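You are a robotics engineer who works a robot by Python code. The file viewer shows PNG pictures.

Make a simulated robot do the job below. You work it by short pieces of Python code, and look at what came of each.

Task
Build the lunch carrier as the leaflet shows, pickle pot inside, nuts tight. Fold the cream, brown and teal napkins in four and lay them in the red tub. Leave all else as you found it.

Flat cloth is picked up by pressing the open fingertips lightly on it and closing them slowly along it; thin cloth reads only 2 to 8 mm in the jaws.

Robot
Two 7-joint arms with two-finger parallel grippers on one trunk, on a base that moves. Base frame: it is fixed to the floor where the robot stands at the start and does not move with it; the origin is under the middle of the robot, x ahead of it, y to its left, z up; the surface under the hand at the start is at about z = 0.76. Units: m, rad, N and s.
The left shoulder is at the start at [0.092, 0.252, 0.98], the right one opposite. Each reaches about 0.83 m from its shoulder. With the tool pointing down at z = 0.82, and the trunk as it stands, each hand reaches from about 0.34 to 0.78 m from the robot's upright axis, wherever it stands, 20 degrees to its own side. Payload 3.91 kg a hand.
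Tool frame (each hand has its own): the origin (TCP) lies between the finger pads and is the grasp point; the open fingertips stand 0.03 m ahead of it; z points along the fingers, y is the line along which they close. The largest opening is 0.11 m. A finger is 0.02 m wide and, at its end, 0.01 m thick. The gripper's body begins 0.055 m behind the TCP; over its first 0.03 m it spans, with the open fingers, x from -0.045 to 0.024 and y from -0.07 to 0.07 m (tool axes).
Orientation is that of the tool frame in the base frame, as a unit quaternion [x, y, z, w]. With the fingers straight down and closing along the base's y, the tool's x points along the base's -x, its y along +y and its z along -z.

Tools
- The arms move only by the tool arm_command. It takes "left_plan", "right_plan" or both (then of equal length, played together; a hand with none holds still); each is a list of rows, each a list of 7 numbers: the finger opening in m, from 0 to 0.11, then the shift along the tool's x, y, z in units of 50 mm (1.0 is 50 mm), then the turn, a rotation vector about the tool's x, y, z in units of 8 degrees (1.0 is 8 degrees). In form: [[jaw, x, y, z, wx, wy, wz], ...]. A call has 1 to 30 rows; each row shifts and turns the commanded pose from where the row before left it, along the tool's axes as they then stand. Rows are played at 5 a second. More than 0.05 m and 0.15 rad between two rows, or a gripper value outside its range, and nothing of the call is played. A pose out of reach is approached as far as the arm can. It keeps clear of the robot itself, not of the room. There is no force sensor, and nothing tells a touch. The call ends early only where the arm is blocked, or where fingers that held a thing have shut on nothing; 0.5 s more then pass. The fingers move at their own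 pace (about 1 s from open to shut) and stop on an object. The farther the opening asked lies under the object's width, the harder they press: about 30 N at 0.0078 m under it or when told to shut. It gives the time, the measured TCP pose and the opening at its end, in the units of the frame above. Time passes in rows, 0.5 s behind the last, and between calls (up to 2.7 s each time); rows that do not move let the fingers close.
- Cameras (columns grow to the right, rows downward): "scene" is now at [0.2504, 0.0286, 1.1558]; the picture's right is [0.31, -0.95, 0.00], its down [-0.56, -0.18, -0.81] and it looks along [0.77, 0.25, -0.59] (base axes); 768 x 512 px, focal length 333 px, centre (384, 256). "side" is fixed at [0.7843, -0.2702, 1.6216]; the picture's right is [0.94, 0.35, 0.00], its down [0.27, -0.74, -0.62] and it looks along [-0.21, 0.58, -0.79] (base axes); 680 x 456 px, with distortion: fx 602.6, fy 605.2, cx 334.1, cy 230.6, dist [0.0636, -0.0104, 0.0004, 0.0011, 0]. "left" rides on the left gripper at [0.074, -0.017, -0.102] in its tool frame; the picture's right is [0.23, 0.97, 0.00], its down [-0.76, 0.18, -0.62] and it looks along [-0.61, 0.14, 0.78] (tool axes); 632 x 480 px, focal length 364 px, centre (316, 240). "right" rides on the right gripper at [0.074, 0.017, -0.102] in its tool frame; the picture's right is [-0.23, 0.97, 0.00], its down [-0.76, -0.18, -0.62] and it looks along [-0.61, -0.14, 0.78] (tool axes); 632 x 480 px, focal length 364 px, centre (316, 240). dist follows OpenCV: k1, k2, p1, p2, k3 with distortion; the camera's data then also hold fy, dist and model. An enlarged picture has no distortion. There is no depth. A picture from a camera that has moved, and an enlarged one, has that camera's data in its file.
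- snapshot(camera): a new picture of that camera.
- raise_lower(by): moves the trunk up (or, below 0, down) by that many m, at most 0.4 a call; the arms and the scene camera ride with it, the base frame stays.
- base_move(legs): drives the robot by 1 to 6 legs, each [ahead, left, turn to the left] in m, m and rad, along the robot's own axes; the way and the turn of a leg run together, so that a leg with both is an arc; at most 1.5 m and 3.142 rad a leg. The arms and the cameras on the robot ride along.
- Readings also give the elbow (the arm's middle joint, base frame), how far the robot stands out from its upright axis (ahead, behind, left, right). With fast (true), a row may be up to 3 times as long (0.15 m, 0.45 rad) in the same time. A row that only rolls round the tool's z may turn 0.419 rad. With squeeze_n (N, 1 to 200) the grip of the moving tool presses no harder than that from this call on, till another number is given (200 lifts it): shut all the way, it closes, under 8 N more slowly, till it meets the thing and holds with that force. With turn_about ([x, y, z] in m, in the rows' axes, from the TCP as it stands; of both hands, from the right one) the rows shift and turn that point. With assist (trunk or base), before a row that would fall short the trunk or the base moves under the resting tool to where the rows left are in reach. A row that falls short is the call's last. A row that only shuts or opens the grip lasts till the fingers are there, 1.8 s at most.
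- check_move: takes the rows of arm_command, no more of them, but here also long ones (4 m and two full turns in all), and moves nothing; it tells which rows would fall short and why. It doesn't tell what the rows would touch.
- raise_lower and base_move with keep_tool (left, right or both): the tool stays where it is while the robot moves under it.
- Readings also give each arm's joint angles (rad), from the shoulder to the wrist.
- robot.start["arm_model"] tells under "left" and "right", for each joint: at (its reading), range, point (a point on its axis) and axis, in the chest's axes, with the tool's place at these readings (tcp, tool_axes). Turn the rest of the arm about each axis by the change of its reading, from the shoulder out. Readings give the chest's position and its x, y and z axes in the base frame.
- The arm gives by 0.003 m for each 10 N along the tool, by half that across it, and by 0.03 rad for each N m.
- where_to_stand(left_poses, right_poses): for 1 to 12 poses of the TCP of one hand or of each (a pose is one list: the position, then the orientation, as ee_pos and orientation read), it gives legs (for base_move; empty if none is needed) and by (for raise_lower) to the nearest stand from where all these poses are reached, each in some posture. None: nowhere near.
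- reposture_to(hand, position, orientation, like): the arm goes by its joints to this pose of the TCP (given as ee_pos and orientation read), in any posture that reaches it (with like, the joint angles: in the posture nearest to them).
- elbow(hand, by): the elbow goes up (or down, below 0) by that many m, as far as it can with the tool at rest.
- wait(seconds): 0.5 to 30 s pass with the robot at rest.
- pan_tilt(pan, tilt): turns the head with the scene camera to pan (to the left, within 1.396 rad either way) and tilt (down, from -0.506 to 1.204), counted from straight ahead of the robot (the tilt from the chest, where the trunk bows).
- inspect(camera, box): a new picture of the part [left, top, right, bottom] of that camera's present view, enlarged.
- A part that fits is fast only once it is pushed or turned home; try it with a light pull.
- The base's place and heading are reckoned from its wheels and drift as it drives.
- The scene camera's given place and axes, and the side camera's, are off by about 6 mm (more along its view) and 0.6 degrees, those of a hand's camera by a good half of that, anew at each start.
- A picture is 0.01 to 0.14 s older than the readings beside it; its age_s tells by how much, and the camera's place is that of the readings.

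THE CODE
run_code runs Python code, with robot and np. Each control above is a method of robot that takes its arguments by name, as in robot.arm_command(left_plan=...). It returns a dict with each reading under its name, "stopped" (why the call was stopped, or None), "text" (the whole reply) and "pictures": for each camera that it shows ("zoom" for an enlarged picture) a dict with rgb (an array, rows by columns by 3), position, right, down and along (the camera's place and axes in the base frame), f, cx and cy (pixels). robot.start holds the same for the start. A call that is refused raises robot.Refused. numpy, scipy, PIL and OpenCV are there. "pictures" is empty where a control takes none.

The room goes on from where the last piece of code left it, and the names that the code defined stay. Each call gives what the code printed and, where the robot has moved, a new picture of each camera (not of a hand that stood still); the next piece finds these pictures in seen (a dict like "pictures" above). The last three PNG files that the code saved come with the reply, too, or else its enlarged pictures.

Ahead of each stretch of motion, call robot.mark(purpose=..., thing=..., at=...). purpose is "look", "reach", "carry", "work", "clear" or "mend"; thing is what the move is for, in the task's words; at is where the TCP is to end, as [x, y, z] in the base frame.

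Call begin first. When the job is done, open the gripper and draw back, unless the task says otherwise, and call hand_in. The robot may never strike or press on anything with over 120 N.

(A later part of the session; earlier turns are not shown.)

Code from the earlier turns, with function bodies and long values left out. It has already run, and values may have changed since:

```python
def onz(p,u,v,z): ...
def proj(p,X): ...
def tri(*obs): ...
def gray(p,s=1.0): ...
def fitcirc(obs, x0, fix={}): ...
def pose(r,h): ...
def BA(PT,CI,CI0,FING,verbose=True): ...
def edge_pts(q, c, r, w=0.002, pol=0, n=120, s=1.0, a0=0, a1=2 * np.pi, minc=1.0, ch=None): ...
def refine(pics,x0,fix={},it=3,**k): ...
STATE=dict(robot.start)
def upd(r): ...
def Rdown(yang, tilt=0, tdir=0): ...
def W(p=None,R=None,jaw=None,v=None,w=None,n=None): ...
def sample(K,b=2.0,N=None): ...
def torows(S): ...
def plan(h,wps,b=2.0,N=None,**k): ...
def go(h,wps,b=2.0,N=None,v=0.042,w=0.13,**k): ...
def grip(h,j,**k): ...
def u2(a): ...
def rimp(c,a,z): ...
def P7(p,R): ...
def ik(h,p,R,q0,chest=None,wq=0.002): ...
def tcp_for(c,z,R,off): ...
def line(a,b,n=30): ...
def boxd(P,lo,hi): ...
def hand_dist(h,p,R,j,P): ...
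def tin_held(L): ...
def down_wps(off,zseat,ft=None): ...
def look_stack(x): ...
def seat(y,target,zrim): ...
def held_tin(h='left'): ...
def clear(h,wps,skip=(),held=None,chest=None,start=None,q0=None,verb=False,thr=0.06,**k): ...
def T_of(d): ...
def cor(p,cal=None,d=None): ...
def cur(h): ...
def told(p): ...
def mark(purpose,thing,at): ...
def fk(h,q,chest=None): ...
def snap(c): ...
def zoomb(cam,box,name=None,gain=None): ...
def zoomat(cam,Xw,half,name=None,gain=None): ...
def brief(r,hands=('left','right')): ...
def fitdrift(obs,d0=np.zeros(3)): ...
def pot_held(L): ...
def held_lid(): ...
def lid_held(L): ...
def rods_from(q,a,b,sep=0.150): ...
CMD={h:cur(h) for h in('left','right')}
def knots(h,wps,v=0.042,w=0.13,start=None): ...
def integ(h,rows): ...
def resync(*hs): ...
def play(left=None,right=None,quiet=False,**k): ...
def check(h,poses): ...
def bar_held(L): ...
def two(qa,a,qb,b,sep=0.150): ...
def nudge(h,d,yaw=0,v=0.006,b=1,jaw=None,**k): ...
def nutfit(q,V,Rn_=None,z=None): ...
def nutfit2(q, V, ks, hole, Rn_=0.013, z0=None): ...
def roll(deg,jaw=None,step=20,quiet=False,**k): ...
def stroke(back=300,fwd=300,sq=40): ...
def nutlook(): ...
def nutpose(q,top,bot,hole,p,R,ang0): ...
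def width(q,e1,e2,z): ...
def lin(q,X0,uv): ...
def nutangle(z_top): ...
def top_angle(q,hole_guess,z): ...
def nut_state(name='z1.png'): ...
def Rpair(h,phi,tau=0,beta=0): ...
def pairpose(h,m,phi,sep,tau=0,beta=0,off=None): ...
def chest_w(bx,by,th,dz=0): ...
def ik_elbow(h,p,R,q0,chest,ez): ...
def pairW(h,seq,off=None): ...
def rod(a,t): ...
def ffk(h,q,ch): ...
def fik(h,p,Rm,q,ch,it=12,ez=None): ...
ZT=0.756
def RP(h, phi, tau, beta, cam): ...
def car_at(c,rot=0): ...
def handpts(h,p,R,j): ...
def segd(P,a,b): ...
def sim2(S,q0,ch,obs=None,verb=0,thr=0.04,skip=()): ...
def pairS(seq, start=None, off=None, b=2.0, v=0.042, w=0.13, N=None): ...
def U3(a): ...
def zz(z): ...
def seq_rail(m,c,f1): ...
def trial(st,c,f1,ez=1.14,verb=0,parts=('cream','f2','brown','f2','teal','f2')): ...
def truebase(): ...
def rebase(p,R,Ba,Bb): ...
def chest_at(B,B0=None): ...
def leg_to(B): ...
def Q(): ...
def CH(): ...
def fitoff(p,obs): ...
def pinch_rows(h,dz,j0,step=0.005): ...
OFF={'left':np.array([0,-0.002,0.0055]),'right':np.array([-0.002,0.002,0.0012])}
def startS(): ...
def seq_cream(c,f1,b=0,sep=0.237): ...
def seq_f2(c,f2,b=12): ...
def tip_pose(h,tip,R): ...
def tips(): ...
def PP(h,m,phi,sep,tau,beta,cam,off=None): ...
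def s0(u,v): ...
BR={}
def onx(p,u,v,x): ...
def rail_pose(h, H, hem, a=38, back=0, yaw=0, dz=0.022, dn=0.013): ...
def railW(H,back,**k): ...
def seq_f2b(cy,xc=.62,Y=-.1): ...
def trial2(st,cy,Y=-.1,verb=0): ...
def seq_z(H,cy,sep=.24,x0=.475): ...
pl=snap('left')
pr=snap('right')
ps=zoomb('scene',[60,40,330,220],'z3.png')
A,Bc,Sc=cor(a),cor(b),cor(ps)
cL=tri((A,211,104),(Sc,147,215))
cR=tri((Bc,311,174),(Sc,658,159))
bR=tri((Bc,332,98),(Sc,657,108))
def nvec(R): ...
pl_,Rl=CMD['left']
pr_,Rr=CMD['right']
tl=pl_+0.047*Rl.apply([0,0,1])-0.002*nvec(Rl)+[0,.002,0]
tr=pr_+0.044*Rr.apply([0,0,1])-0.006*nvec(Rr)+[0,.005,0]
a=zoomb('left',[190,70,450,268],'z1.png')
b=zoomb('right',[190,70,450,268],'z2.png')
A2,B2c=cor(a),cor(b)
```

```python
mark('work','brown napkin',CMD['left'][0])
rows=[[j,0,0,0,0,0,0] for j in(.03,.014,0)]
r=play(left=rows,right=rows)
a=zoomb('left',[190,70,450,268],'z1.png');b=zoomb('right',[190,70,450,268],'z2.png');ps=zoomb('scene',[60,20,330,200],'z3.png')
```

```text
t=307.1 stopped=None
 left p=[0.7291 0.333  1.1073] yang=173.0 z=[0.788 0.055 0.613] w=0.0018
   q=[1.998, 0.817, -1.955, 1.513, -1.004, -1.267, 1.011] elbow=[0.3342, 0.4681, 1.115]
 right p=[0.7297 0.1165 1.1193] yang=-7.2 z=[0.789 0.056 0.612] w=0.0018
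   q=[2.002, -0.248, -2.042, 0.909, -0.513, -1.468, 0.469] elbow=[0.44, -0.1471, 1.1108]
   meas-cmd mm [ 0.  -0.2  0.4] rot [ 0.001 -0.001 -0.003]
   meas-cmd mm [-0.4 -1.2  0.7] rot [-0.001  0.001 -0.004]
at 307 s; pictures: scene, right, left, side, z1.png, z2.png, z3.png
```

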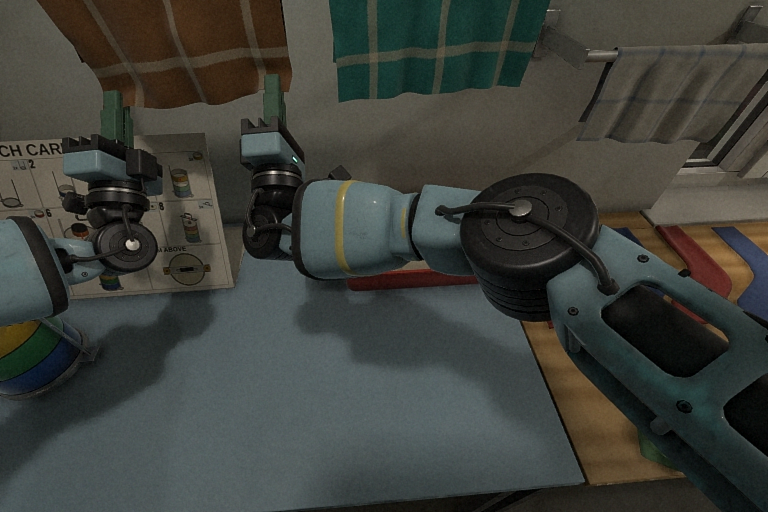

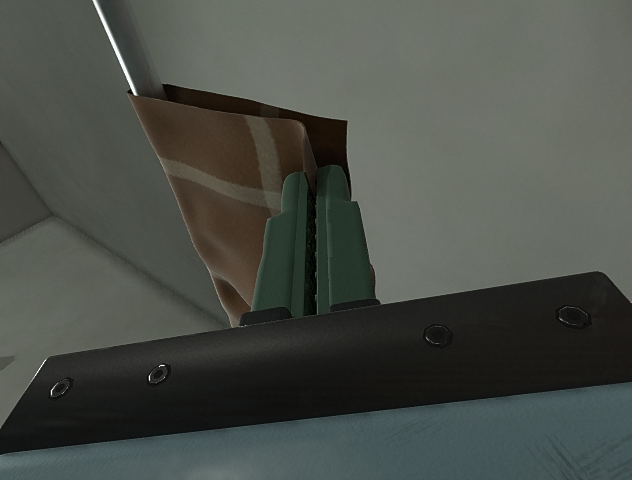

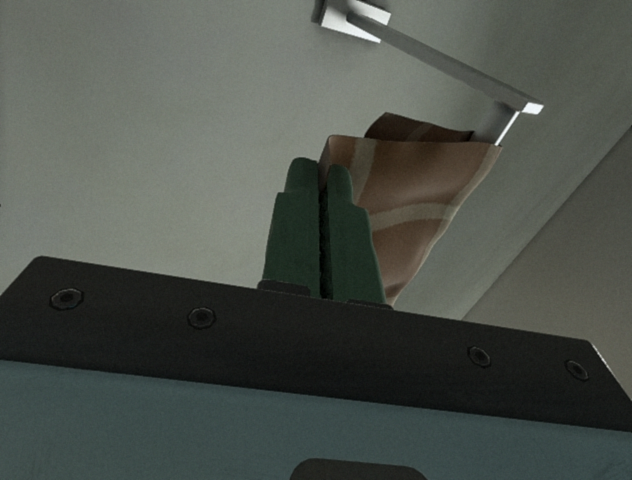

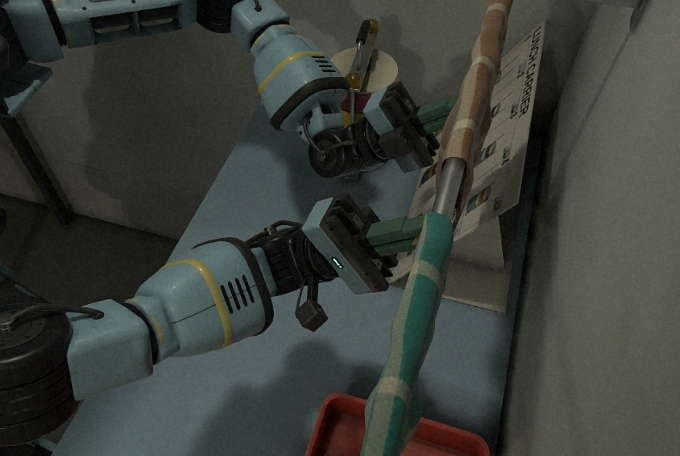

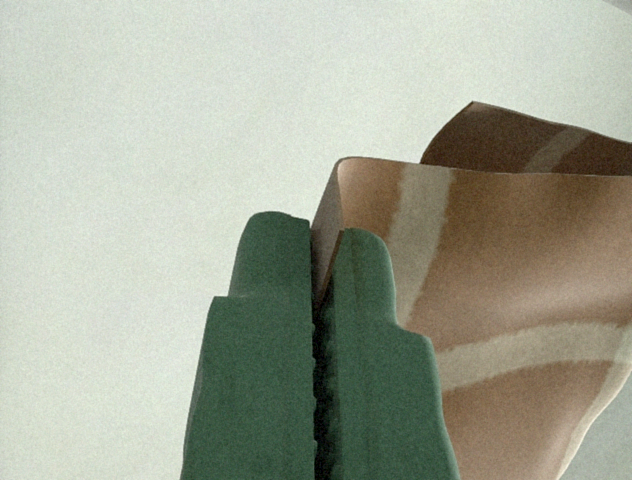

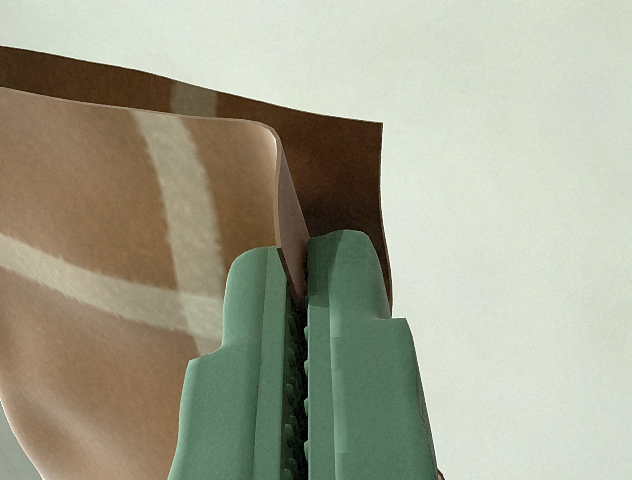

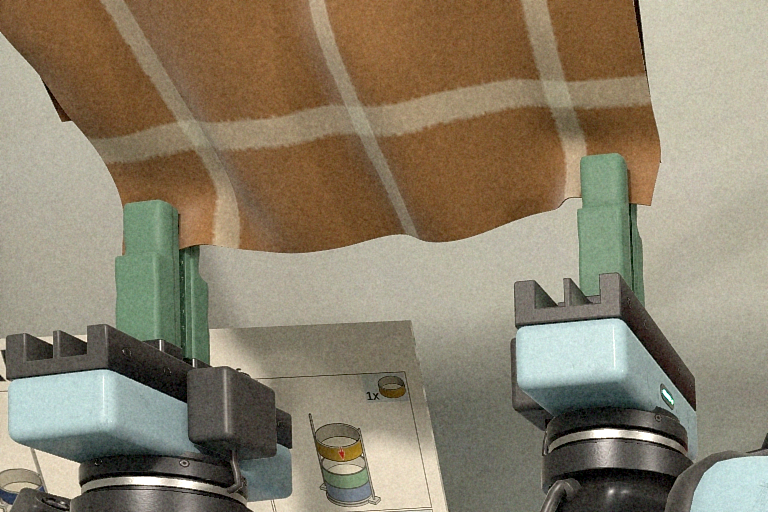

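```python
SEP=.229
sq=[([.70,.224,1.125],90,.224,108,0,dict(v=.025)),([.61,.215,1.115],90,.227,60,0,dict(v=.035)),([.515,.17,1.10],91,SEP,30,0,dict(v=.03)),([.47,.06,1.085],91.5,SEP,22,0,dict(v=.03)),([.455,-.01,1.06],91.5,SEP,18,0,dict(v=.02))]
S=pairS(sq,startS(),OFF,b=2.5);q=sim2(S,Q(),CH(),thr=0.05,verb=4)
rl,rr=torows(S['left']),torows(S['right'])
t=robot.check_move(left_plan=rl,right_plan=rr)['text'];print(t)
```

```text
0 l [0.73 0.33 1.11] q[ 2.   0.8 -2.   1.5 -1.  -1.3  1. ] el[0.34 0.47 1.11] r [0.73 0.12 1.12] q[ 2.  -0.3 -2.   0.9 -0.5 -1.5  0.5] el[ 0.44 -0.15  1.11]
4 l [0.67 0.33 1.12] q[ 2.2  1.1 -2.   2.  -0.6 -1.   0.6] el[0.26 0.52 1.16] r [0.67 0.11 1.12] q[ 2.1 -0.1 -1.8  1.4 -0.2 -1.6  0.2] el[ 0.46 -0.19  1.14]
8 l [0.61 0.33 1.13] q[ 2.6  1.2 -2.1  2.2  0.4 -0.9 -0.1] el[0.21 0.54 1.2 ] r [0.61 0.11 1.13] q[ 2.1 -0.1 -1.5  1.6  0.3 -1.8 -0. ] el[ 0.46 -0.2   1.15]
12 l [0.55 0.31 1.13] q[ 2.9  1.2 -2.2  2.2  1.3 -1.1 -0.5] el[0.2  0.53 1.25] r [0.55 0.08 1.13] q[ 2.1 -0.1 -1.2  1.7  0.8 -2.  -0.1] el[ 0.46 -0.21  1.16]
16 l [0.48 0.24 1.13] q[ 2.9  1.  -2.   2.2  1.7 -1.3 -0.4] el[0.23 0.49 1.29] r [0.48 0.01 1.12] q[ 2.2  0.2 -1.2  1.9  1.4 -2.   0.1] el[ 0.46 -0.28  1.19]
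20 l [0.45 0.14 1.11] q[ 2.9  0.7 -2.   2.2  1.8 -1.3 -0.1] el[0.28 0.43 1.34] r [ 0.45 -0.08  1.1 ] q[ 2.1  0.4 -1.1  2.2  1.5 -2.   0.2] el[ 0.45 -0.37  1.17]
23 l [0.44 0.1  1.09] q[ 2.9  0.5 -1.9  2.2  1.9 -1.2 -0.1] el[0.31 0.39 1.35] r [ 0.45 -0.12  1.09] q[ 2.1  0.6 -1.1  2.3  1.6 -2.   0.1] el[ 0.44 -0.41  1.16]
23 rows {'lmarg': (0.03, 15, 'j1'), 'l:hang': (0.0, 0, 'f'), 'rmarg': (0.03, 15, 'j6'), 'r:hang': (0.0, 0, 'f')}
every row is in reach
at 307 s; pictures: scene, side
```

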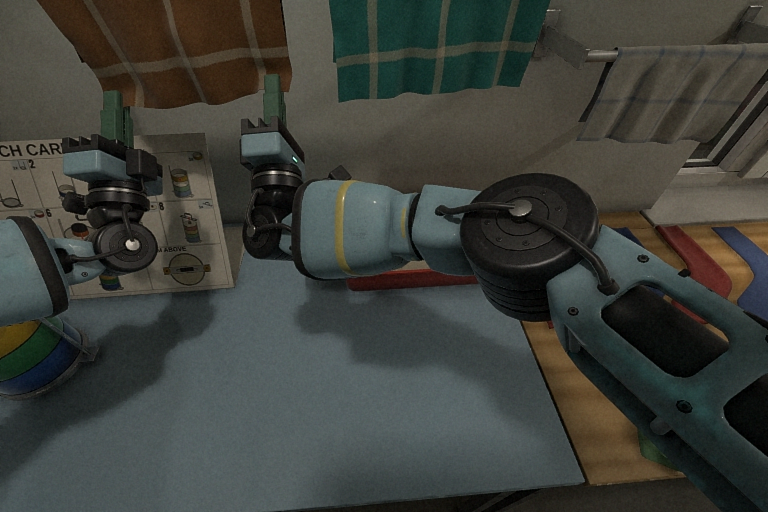

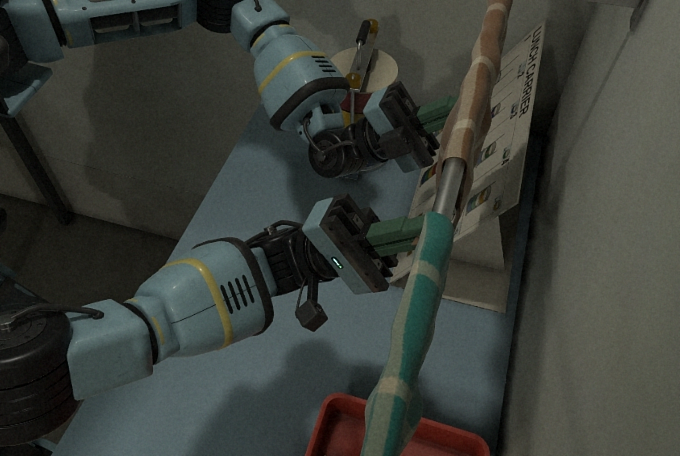

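```python
sq=[([.70,.224,1.12],90,.224,108,0,dict(v=.025)),([.615,.215,1.095],90,.227,66,0,dict(v=.035)),([.53,.17,1.07],91,SEP,38,0,dict(v=.03)),([.485,.07,1.06],91.5,SEP,28,0,dict(v=.03)),([.465,-.01,1.055],91.5,SEP,24,0,dict(v=.02))]
S=pairS(sq,startS(),OFF,b=2.5);q=sim2(S,Q(),CH(),thr=0.05,verb=4)
rl,rr=torows(S['left']),torows(S['right'])
t=robot.check_move(left_plan=rl,right_plan=rr)['text'];print(t)
if 'every row' in t:
    mark('carry','brown napkin',S['left'][-1][0])
    r=play(left=rl,right=rr)
```

```text
0 l [0.73 0.33 1.11] q[ 2.   0.8 -2.   1.5 -1.  -1.3  1. ] el[0.34 0.47 1.11] r [0.73 0.12 1.12] q[ 2.  -0.3 -2.   0.9 -0.5 -1.5  0.5] el[ 0.44 -0.15  1.11]
4 l [0.67 0.33 1.12] q[ 2.2  1.1 -2.   2.  -0.6 -1.   0.6] el[0.26 0.52 1.15] r [0.67 0.11 1.11] q[ 2.1 -0.1 -1.8  1.4 -0.2 -1.6  0.2] el[ 0.46 -0.19  1.13]
8 l [0.61 0.33 1.11] q[ 2.6  1.2 -2.1  2.2  0.3 -0.9 -0. ] el[0.2  0.54 1.19] r [0.61 0.11 1.11] q[ 2.1 -0.1 -1.5  1.7  0.2 -1.8  0. ] el[ 0.46 -0.2   1.14]
12 l [0.54 0.3  1.1 ] q[ 2.9  1.2 -2.2  2.3  1.2 -1.1 -0.4] el[0.2  0.53 1.24] r [0.54 0.07 1.1 ] q[ 2.  -0.  -1.3  1.8  0.8 -2.   0. ] el[ 0.46 -0.22  1.15]
16 l [0.48 0.21 1.09] q[ 2.9  0.9 -2.1  2.3  1.5 -1.2 -0.2] el[0.25 0.48 1.3 ] r [ 0.48 -0.02  1.09] q[ 2.1  0.2 -1.2  2.1  1.2 -2.   0.2] el[ 0.46 -0.31  1.17]
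20 l [0.45 0.12 1.09] q[ 2.9  0.6 -2.   2.3  1.7 -1.2  0. ] el[0.3  0.41 1.34] r [ 0.46 -0.1   1.08] q[ 2.1  0.5 -1.2  2.3  1.4 -2.   0.1] el[ 0.45 -0.39  1.16]
22 l [0.45 0.1  1.09] q[ 2.8  0.5 -1.9  2.3  1.7 -1.2  0. ] el[0.31 0.39 1.34] r [ 0.45 -0.12  1.08] q[ 2.1  0.6 -1.1  2.3  1.5 -2.   0.1] el[ 0.44 -0.41  1.15]
22 rows {'lmarg': (0.074, 14, 'j1'), 'l:hang': (0.0, 0, 'f'), 'rmarg': (0.03, 14, 'j6'), 'r:hang': (0.0, 0, 'f')}
every row is in reach
t=312.4 stopped=None
 left p=[0.4493 0.1022 1.087 ] yang=1.5 z=[ 0.413  0.015 -0.911] w=0.0018
   q=[2.649, 0.588, -1.74, 2.279, 1.644, -1.412, 0.072] elbow=[0.3329, 0.404, 1.3]
 right p=[ 0.4539 -0.1238  1.0837] yang=-178.6 z=[ 0.409  0.013 -0.912] w=0.0018
   q=[2.293, 0.628, -1.372, 2.33, 1.541, -1.749, 0.148] elbow=[0.418, -0.4283, 1.214]
   meas-cmd mm [-0.5  0.1 -0.9] rot [ 0.004 -0.007  0.002]
   meas-cmd mm [ 0.1 -1.   0.1] rot [ 0.003 -0.003 -0.001]
at 313 s; pictures: scene, right, left, side
```

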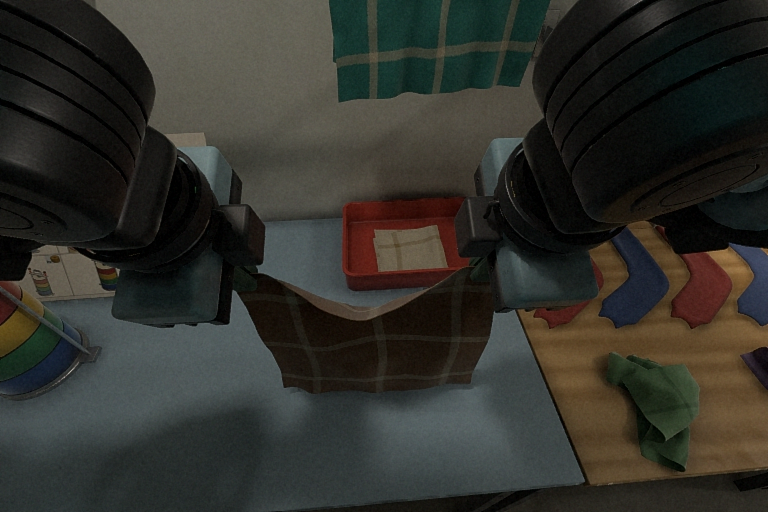

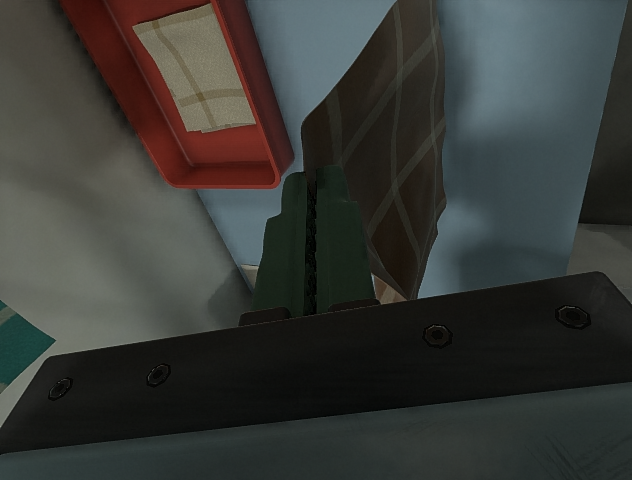

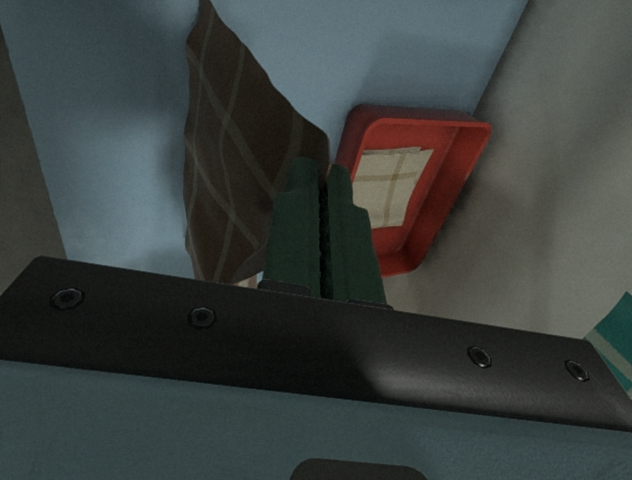

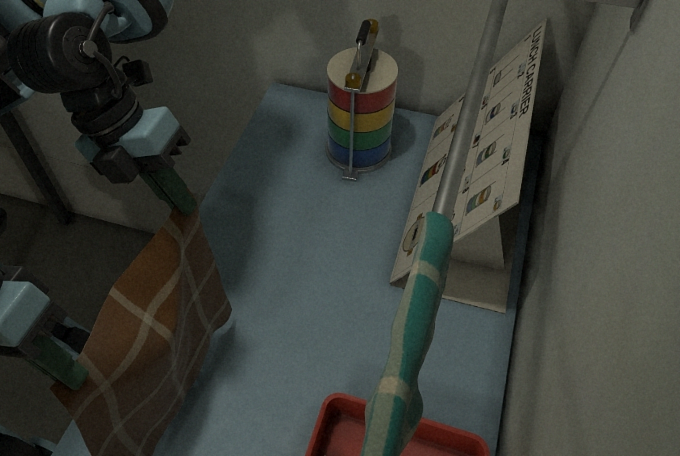

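```python
ps=zoomb('scene',[220,230,520,430],'z1.png');pd=zoomb('side',[20,170,300,456],'z2.png');print(tips())
```

```text
{'left': array([0.462 , 0.1045, 1.055 ]), 'right': array([ 0.468 , -0.1245,  1.055 ])}
at 315 s; pictures: z1.png, z2.png
```

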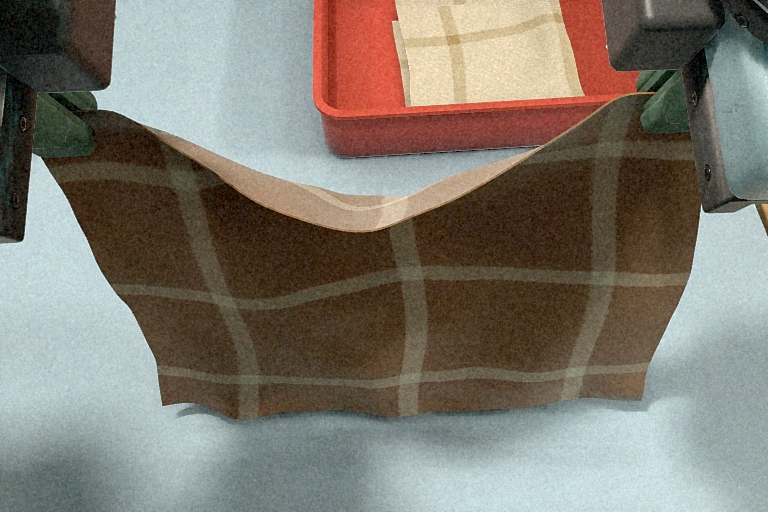

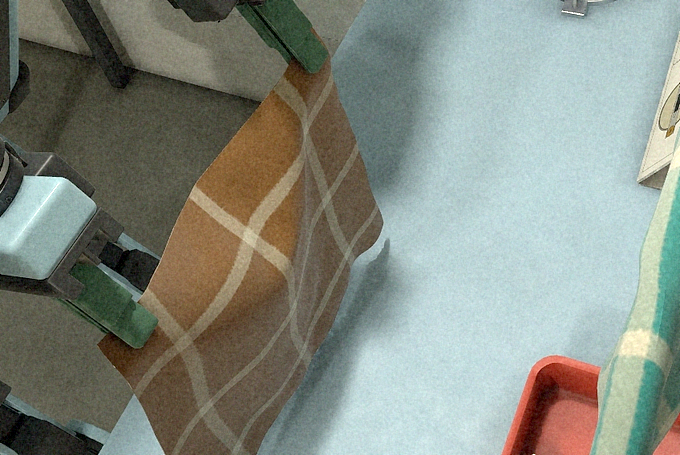

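```python
Sc,D=cor(ps),cor(pd)
P={}
for nm,uv,ud in(('BL',(162,405),(383,226)),('h1',(246,419),(352,262)),('h2',(407,416),(305,372)),('c31',(249,380),(347,250)),('c32',(408,380),(299,355)),('c11',(178,180),(308,122)),('c13',(608,150),(184,342)),('t2',(385,229),(193,192)),('c12',(392,208),(251,238))):
    P[nm]=tri((Sc,*uv),(D,*ud));print(nm,P[nm])
z=P['h2'][0][2]
print('BR',np.round(onz(Sc,642,401,P['BL'][0][2]),4),'h3',np.round(onz(Sc,571,399,z),4))
```

```text
BL (array([0.4665, 0.1274, 0.7771]), [0.0016, 0.0016])
h1 (array([0.4564, 0.0767, 0.7791]), [0.0014, 0.0014])
h2 (array([ 0.461 , -0.0264,  0.7584]), [0.0034, 0.0034])
c31 (array([0.4627, 0.0691, 0.8208]), [0.001, 0.001])
c32 (array([ 0.4654, -0.0275,  0.8034]), [0.0032, 0.0032])
c11 (array([0.4636, 0.0704, 1.0191]), [0.0026, 0.0026])
c13 (array([ 0.4731, -0.1133,  1.0171]), [0.0001, 0.0001])
t2 (array([ 0.4254, -0.0186,  1.035 ]), [0.0003, 0.0003])
c12 (array([ 0.4622, -0.0203,  0.9941]), [0.0001, 0.0001])
BR [ 0.4595 -0.17    0.7771] h3 [ 0.4697 -0.1295  0.7584]
at 315 s; pictures: none, as the robot has not moved
```

```python
SEP=.251;CY=-.013
sq=[([.44,CY,1.045],91.5,SEP-.004,20,0,dict(v=.012)),([.435,CY,1.028],91.5,SEP,19,0,dict(v=.01)),([.47,CY,1.016],91.5,SEP,18,0,dict(v=.018)),([.52,CY,.985],91.5,SEP,17,0,dict(v=.024)),([.618,CY,.892],91.5,SEP,15,0,dict(v=.026))]
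S=pairS(sq,startS(),OFF,b=2);q=sim2(S,Q(),CH(),thr=0.05,verb=4)
rl,rr=torows(S['left']),torows(S['right'])
t=robot.check_move(left_plan=rl,right_plan=rr)['text'];print(t)
if 'every row' in t:
    mark('work','brown napkin',S['left'][-1][0])
    r=play(left=rl,right=rr)
    ps=zoomb('scene',[220,230,520,430],'z1.png')
```

```text
0 l [0.45 0.1  1.09] q[ 2.6  0.6 -1.7  2.3  1.7 -1.4  0.1] el[0.34 0.4  1.3 ] r [ 0.45 -0.12  1.08] q[ 2.3  0.6 -1.4  2.3  1.5 -1.7  0.1] el[ 0.42 -0.43  1.21]
4 l [0.42 0.11 1.07] q[ 2.6  0.6 -1.7  2.3  1.7 -1.4  0.1] el[0.33 0.41 1.29] r [ 0.43 -0.14  1.07] q[ 2.3  0.7 -1.4  2.4  1.6 -1.7  0.2] el[ 0.42 -0.44  1.2 ]
8 l [0.47 0.11 1.04] q[ 2.5  0.6 -1.8  2.2  1.6 -1.4 -0. ] el[0.35 0.41 1.27] r [ 0.48 -0.14  1.04] q[ 2.2  0.7 -1.4  2.3  1.5 -1.7  0. ] el[ 0.42 -0.44  1.18]
12 l [0.55 0.11 0.98] q[ 2.4  0.5 -1.9  1.9  1.5 -1.3 -0.2] el[0.38 0.39 1.23] r [ 0.55 -0.14  0.98] q[ 2.1  0.7 -1.5  2.   1.3 -1.6 -0.2] el[ 0.42 -0.44  1.14]
16 l [0.61 0.11 0.93] q[ 2.3  0.4 -1.9  1.7  1.5 -1.2 -0.3] el[0.4  0.36 1.19] r [ 0.61 -0.14  0.92] q[ 2.   0.6 -1.6  1.8  1.3 -1.4 -0.3] el[ 0.43 -0.42  1.12]
16 rows {'lmarg': (0.178, 4, 'j4'), 'rmarg': (0.12, 4, 'j4')}
every row is in reach
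t=318.6 stopped=None
 left p=[0.607  0.1098 0.9256] yang=1.3 z=[ 0.266  0.011 -0.964] w=0.0018
   q=[2.248, 0.438, -1.932, 1.688, 1.468, -1.189, -0.33] elbow=[0.4009, 0.364, 1.1909]
 right p=[ 0.6125 -0.1383  0.9223] yang=-178.5 z=[ 0.261  0.009 -0.965] w=0.0018
   q=[1.974, 0.6, -1.58, 1.773, 1.264, -1.443, -0.344] elbow=[0.432, -0.419, 1.1181]
   meas-cmd mm [ 0.1 -0.5 -0.9] rot [ 0.005 -0.008 -0.003]
   meas-cmd mm [ 1.  -1.6  0.1] rot [ 0.002 -0.002  0.001]
at 319 s; pictures: scene, right, left, side, z1.png
```

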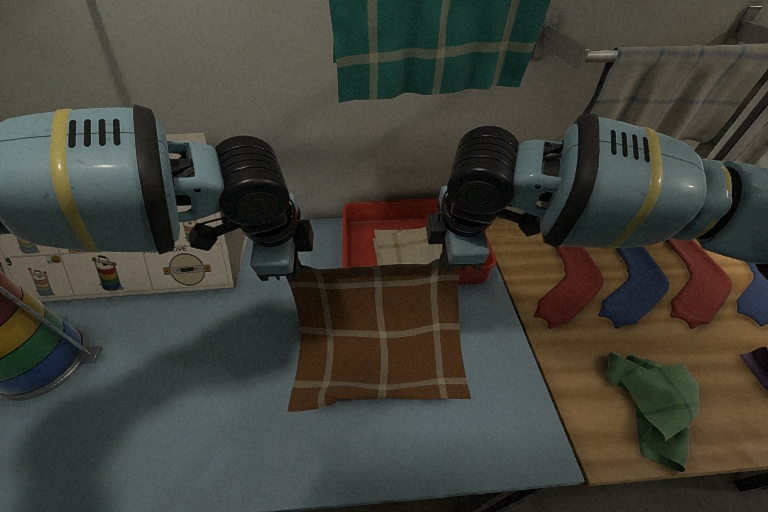

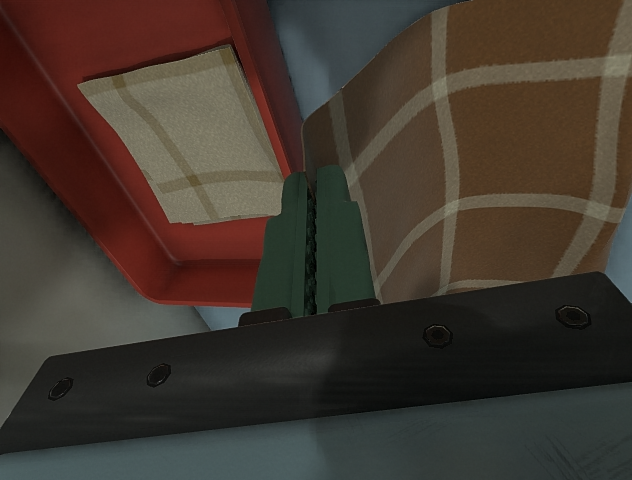

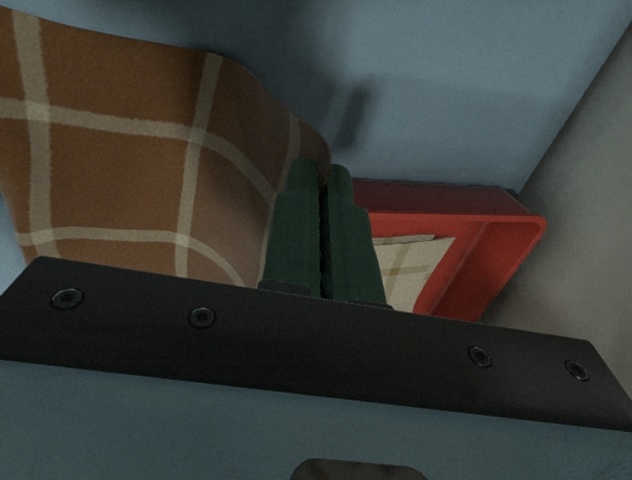

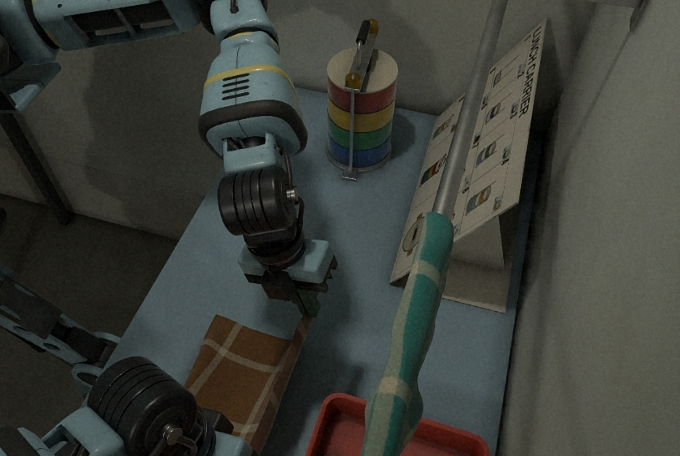

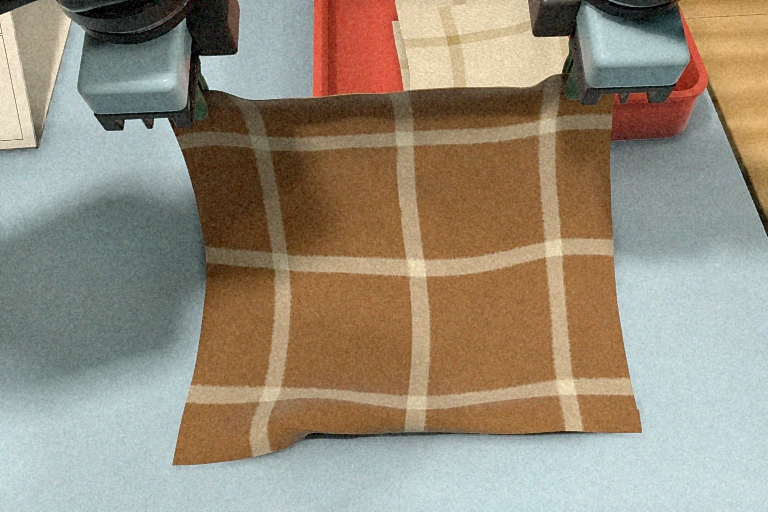

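```python
zoomb('scene',[280,360,390,433],'z1.png');zoomb('scene',[385,360,495,433],'z2.png');zoomb('side',[160,300,300,420],'z3.png')
Sc=cor(ps)
for nm,uv in dict(BL=(173,464),h1=(260,455),k=(310,435),h2=(415,432),h3=(573,431),BR=(641,432),c31=(269,394),c32=(417,402),c33=(566,386),e3L=(190,394),e3R=(631,386),c22=(417,268)).items(): print(nm,np.round(onz(Sc,*uv,0.758),4))
```

```text
BL [0.4381 0.1218 0.758 ]
h1 [0.4416 0.0686 0.758 ]
k [0.4527 0.0383 0.758 ]
h2 [ 0.4524 -0.028   0.758 ]
h3 [ 0.4497 -0.1278  0.758 ]
BR [ 0.4476 -0.1706  0.758 ]
c31 [0.4798 0.0664 0.758 ]
c32 [ 0.4713 -0.0298  0.758 ]
c33 [ 0.4786 -0.1277  0.758 ]
e3L [0.4815 0.118  0.758 ]
e3R [ 0.4771 -0.1702  0.758 ]
c22 [ 0.5687 -0.0327  0.758 ]
at 319 s; pictures: z1.png, z2.png, z3.png
```

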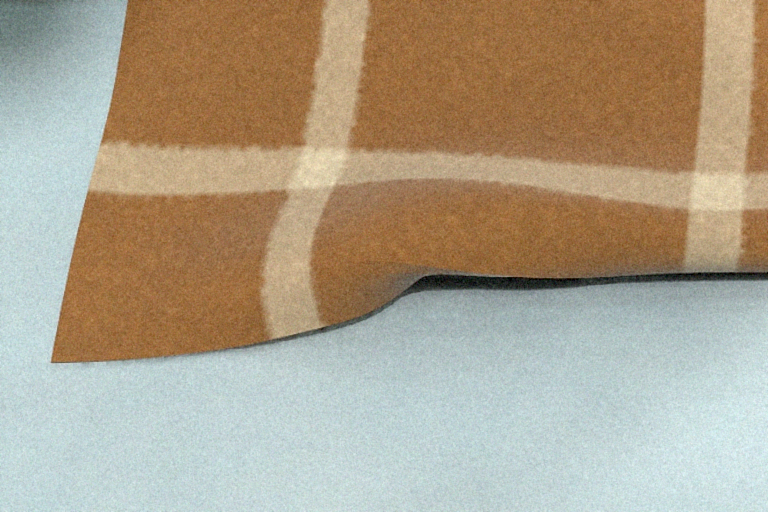

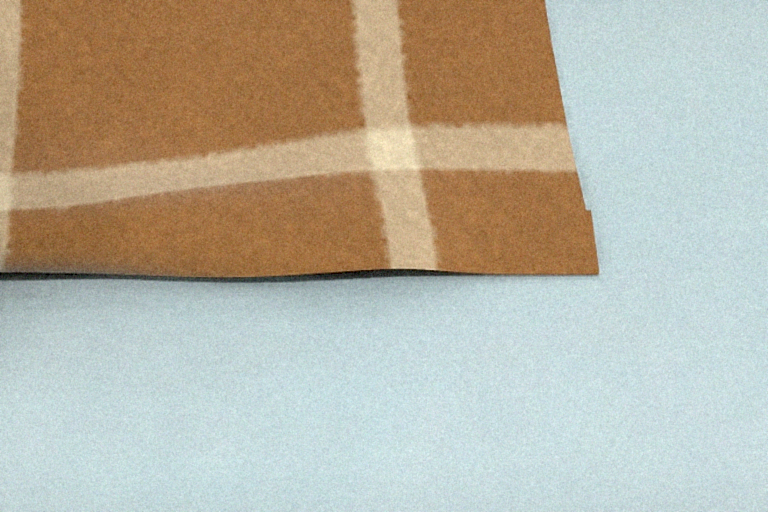

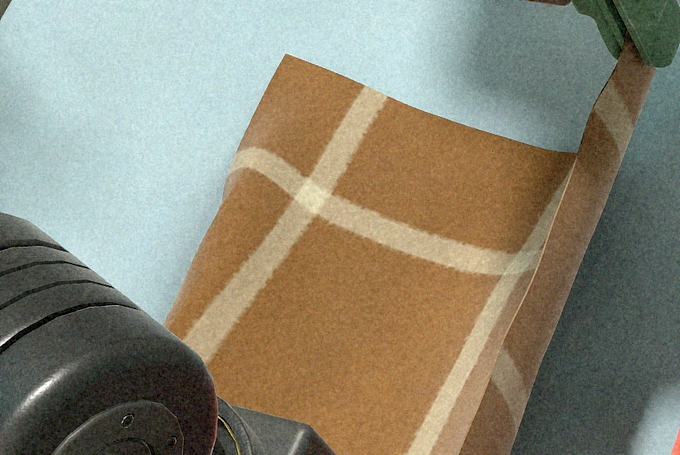

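```python
sq=[([.652,CY,.905],91.5,SEP,15,0,dict(v=.012))]
S=pairS(sq,startS(),OFF,b=1.5);q=sim2(S,Q(),CH(),thr=0.05)
mark('mend','brown napkin',S['left'][-1][0])
r=play(left=torows(S['left']),right=torows(S['right']))
ps=zoomb('scene',[220,230,520,430],'z1.png')
```

```text
5 rows {}
t=320.2 stopped=None
 left p=[0.6404 0.1097 0.9388] yang=1.3 z=[ 0.266  0.011 -0.964] w=0.0018
   q=[2.236, 0.394, -1.897, 1.536, 1.515, -1.21, -0.445] elbow=[0.4071, 0.3501, 1.1891]
 right p=[ 0.6457 -0.1376  0.9351] yang=-178.5 z=[ 0.261  0.009 -0.965] w=0.0018
   q=[1.99, 0.553, -1.557, 1.63, 1.292, -1.445, -0.445] elbow=[0.4389, -0.404, 1.122]
   meas-cmd mm [-0.5 -0.5 -0.7] rot [ 0.005 -0.008 -0.003]
   meas-cmd mm [ 0.2 -0.9 -0.1] rot [ 0.002 -0.002  0.001]
at 320 s; pictures: scene, right, left, side, z1.png
```

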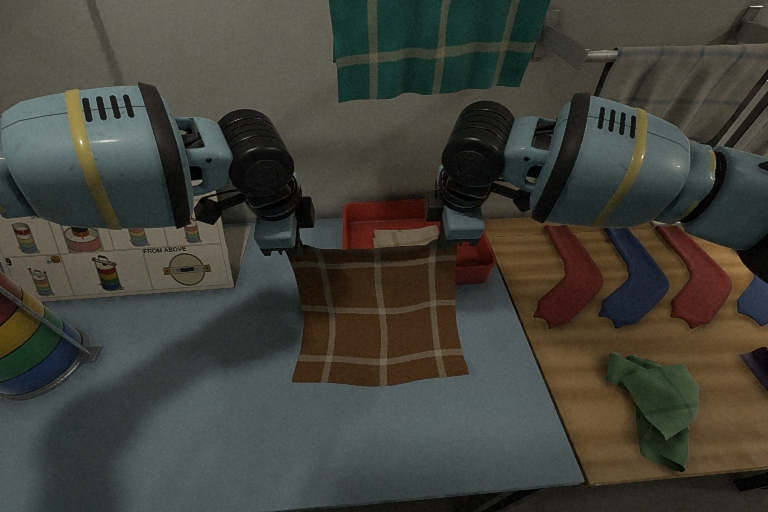

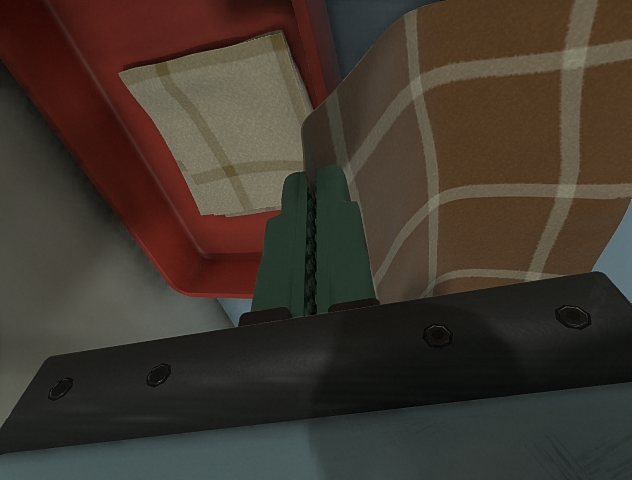

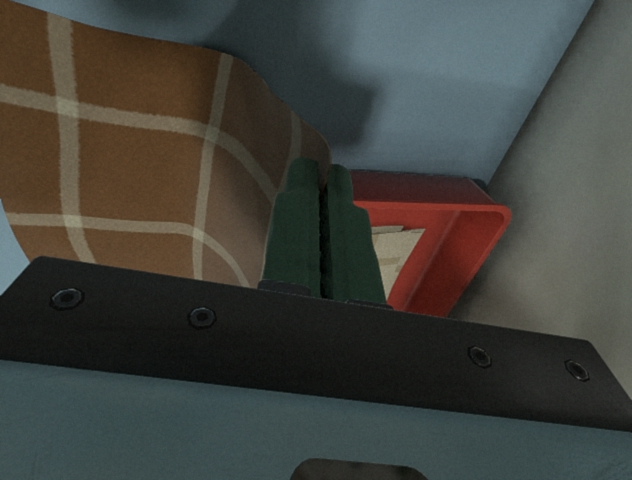

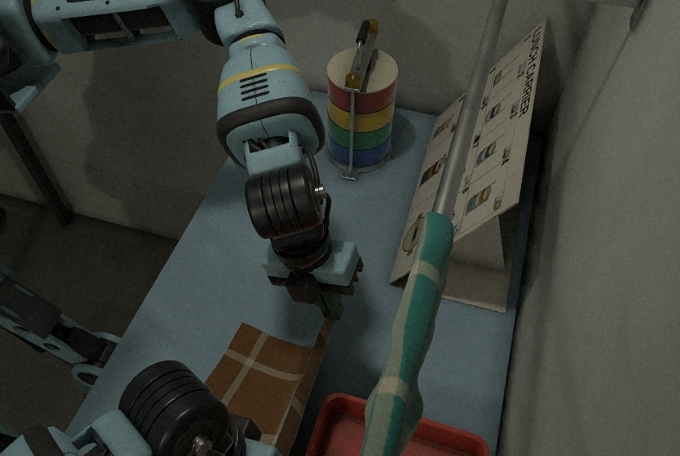

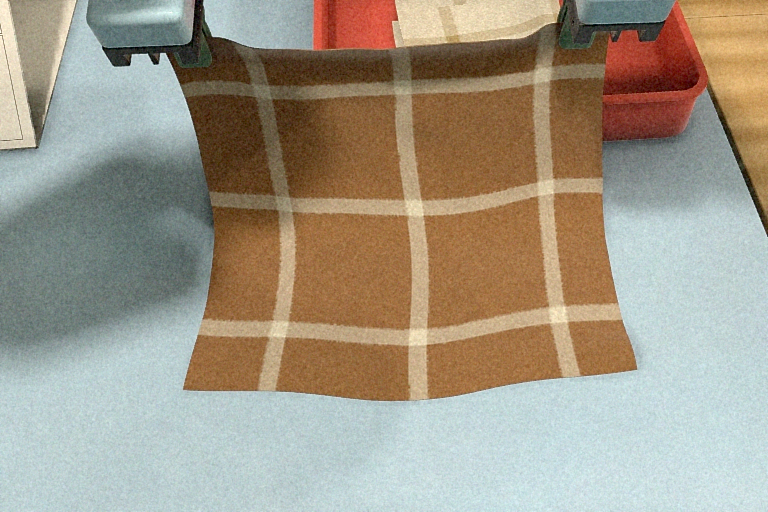

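```python
Sc=cor(ps);BL=onz(Sc,183,389,.758);BRc=onz(Sc,637,369,.758)
print(BL,BRc,np.linalg.norm(BL-BRc),[np.round(onz(Sc,*uv,.758),4) for uv in((268,390),(418,400),(570,377),(280,329),(418,338),(559,315))])
mid=(BL+BRc)/2;ph=np.degrees(np.arctan2(*(BL-BRc)[1::-1]));print(mid,ph)
dd=U3(ph-90);m0=np.array([mid[0],mid[1],ZT])
sq=[(m0+dd*.14+zz(.135)+[0,.004,0],ph,SEP,18,0,dict(v=.022)),(m0+dd*.085+zz(.108),ph,SEP,26,0,dict(v=.024)),(m0+dd*.048+zz(.065),ph,SEP,35,0,dict(v=.022)),(m0+dd*.032+zz(.032),ph,SEP,40,0,dict(v=.016))]
S=pairS(sq,startS(),OFF,b=2);q=sim2(S,Q(),CH(),thr=0.05,verb=4)
rl,rr=torows(S['left']),torows(S['right'])
t=robot.check_move(left_plan=rl,right_plan=rr)['text'];print(t)
if 'every row' in t:
    mark('work','brown napkin',S['left'][-1][0])
    r=play(left=rl,right=rr)
    ps=zoomb('scene',[220,260,540,473],'z1.png')
```

```text
[0.485 0.123 0.758] [ 0.4884 -0.1765  0.758 ] 0.2995103088588008 [array([0.4825, 0.0673, 0.758 ]), array([ 0.4726, -0.0306,  0.758 ]), array([ 0.4845, -0.1313,  0.758 ]), array([0.5248, 0.0628, 0.758 ]), array([ 0.5151, -0.0319,  0.758 ]), array([ 0.5286, -0.1303,  0.758 ])]
[ 0.4867 -0.0268  0.758 ] 90.64502360898757
0 l [0.64 0.11 0.94] q[ 2.2  0.4 -1.9  1.5  1.5 -1.2 -0.5] el[0.41 0.35 1.19] r [ 0.65 -0.14  0.94] q[ 2.   0.6 -1.6  1.6  1.3 -1.4 -0.4] el[ 0.44 -0.4   1.12]
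4 l [0.58 0.1  0.91] q[ 2.2  0.5 -2.   1.9  1.2 -1.1 -0.1] el[0.4  0.37 1.19] r [ 0.58 -0.15  0.9 ] q[ 1.9  0.7 -1.6  2.   1.  -1.4 -0.2] el[ 0.42 -0.44  1.11]
8 l [0.52 0.1  0.85] q[ 2.1  0.5 -2.1  2.2  0.7 -1.3  0.4] el[0.41 0.37 1.15] r [ 0.52 -0.15  0.84] q[ 1.8  0.7 -1.8  2.3  0.6 -1.5  0.2] el[ 0.41 -0.45  1.06]
11 l [0.5  0.1  0.82] q[ 2.   0.4 -2.2  2.2  0.5 -1.3  0.5] el[0.41 0.36 1.12] r [ 0.5  -0.15  0.81] q[ 1.7  0.7 -1.9  2.3  0.3 -1.5  0.2] el[ 0.4  -0.45  1.04]
11 rows {}
every row is in reach
t=323.2 stopped=None
 left p=[0.4978 0.0967 0.8156] yang=0.4 z=[ 0.644  0.006 -0.765] w=0.0018
   q=[2.035, 0.419, -2.187, 2.182, 0.482, -1.342, 0.496] elbow=[0.4069, 0.362, 1.116]
 right p=[ 0.499  -0.151   0.8121] yang=-179.4 z=[ 0.641  0.008 -0.768] w=0.0018
   q=[1.691, 0.7, -1.859, 2.271, 0.335, -1.51, 0.239] elbow=[0.3969, -0.4499, 1.0341]
   meas-cmd mm [-0.2 -0.1 -0.9] rot [ 0.001 -0.002 -0.003]
   meas-cmd mm [ 0.2 -0.9 -0.1] rot [ 0.001  0.003 -0.   ]
at 323 s; pictures: scene, right, left, side, z1.png
```

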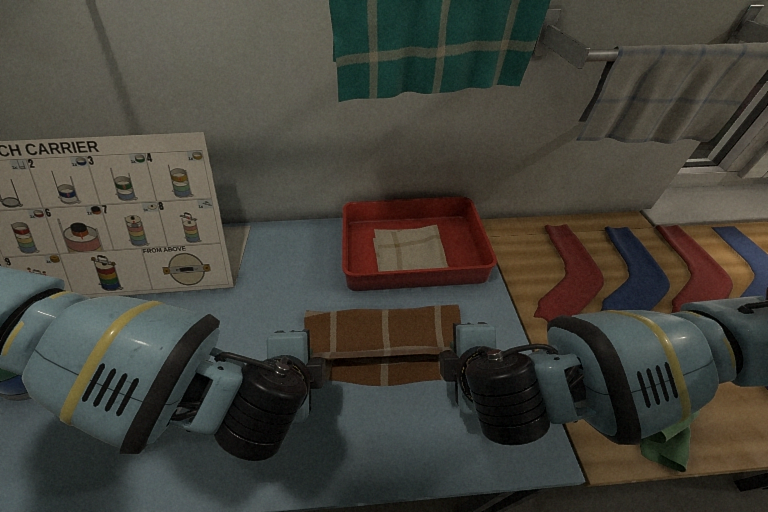

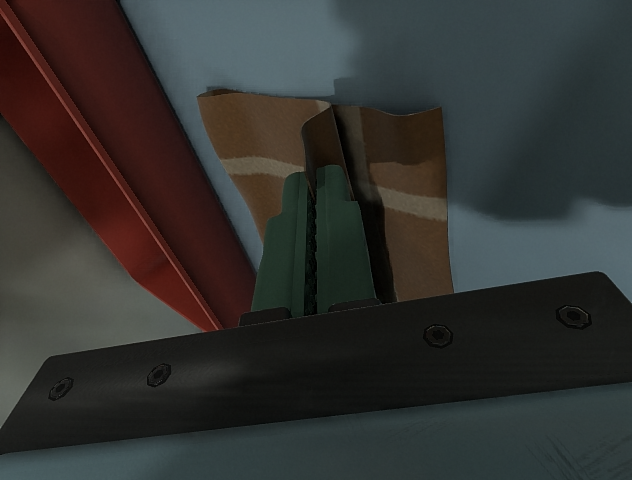

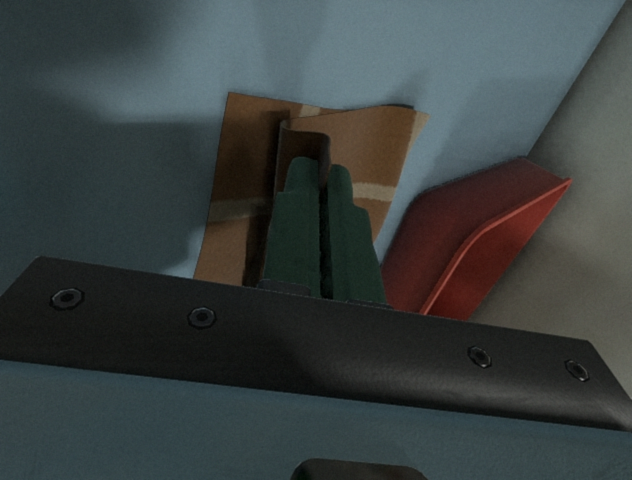

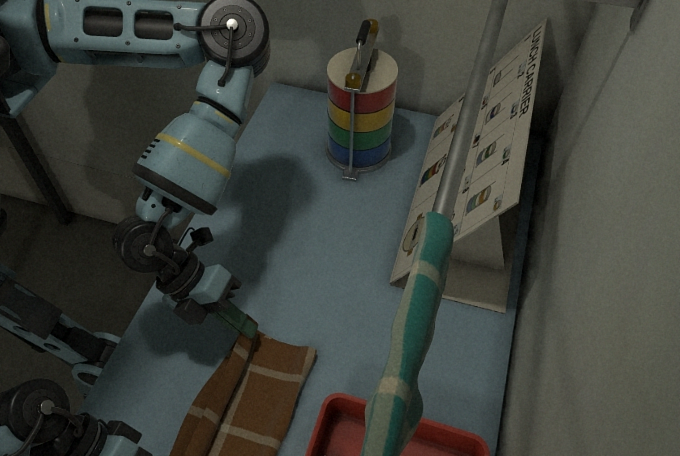

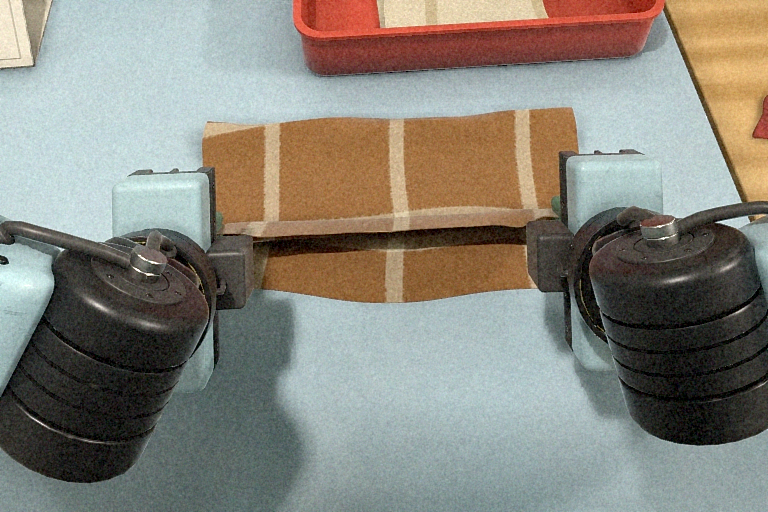

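```python
Sc=cor(ps);pl=snap('left');pr=snap('right');A,Bc=cor(pl),cor(pr)
print('crease',[np.round(onz(Sc,*uv,.762),4) for uv in((205,123),(272,124),(397,119),(522,109),(573,107))])
print('crease ends',tri((Sc,205,123),(A,430,113)),tri((Sc,573,107),(Bc,197,96)))
print('hem',[np.round(onz(Sc,*uv,.758),4) for uv in((394,302),)],'by hands',np.round(onz(A,228,92,.758),4),np.round(onz(Bc,441,107,.758),4))
print(tips())
zoomb('left',[200,60,460,258],'z1.png');zoomb('right',[190,60,460,265],'z2.png');zoomb('side',[190,300,340,420],'z3.png');
```

```text
crease [array([0.6228, 0.1164, 0.762 ]), array([0.6199, 0.062 , 0.762 ]), array([ 0.6212, -0.0393,  0.762 ]), array([ 0.6275, -0.1422,  0.762 ]), array([ 0.628 , -0.1843,  0.762 ])]
crease ends (array([0.6134, 0.1128, 0.7756]), [0.0001, 0.0001]) (array([ 0.6216, -0.1801,  0.7672]), [0.0032, 0.0032])
hem [array([ 0.4735, -0.032 ,  0.758 ])] by hands [0.494  0.1188 0.758 ] [ 0.4788 -0.1756  0.758 ]
{'left': array([0.5173, 0.0991, 0.788 ]), 'right': array([ 0.5201, -0.1519,  0.788 ])}
at 323 s; pictures: z1.png, z2.png, z3.png
```

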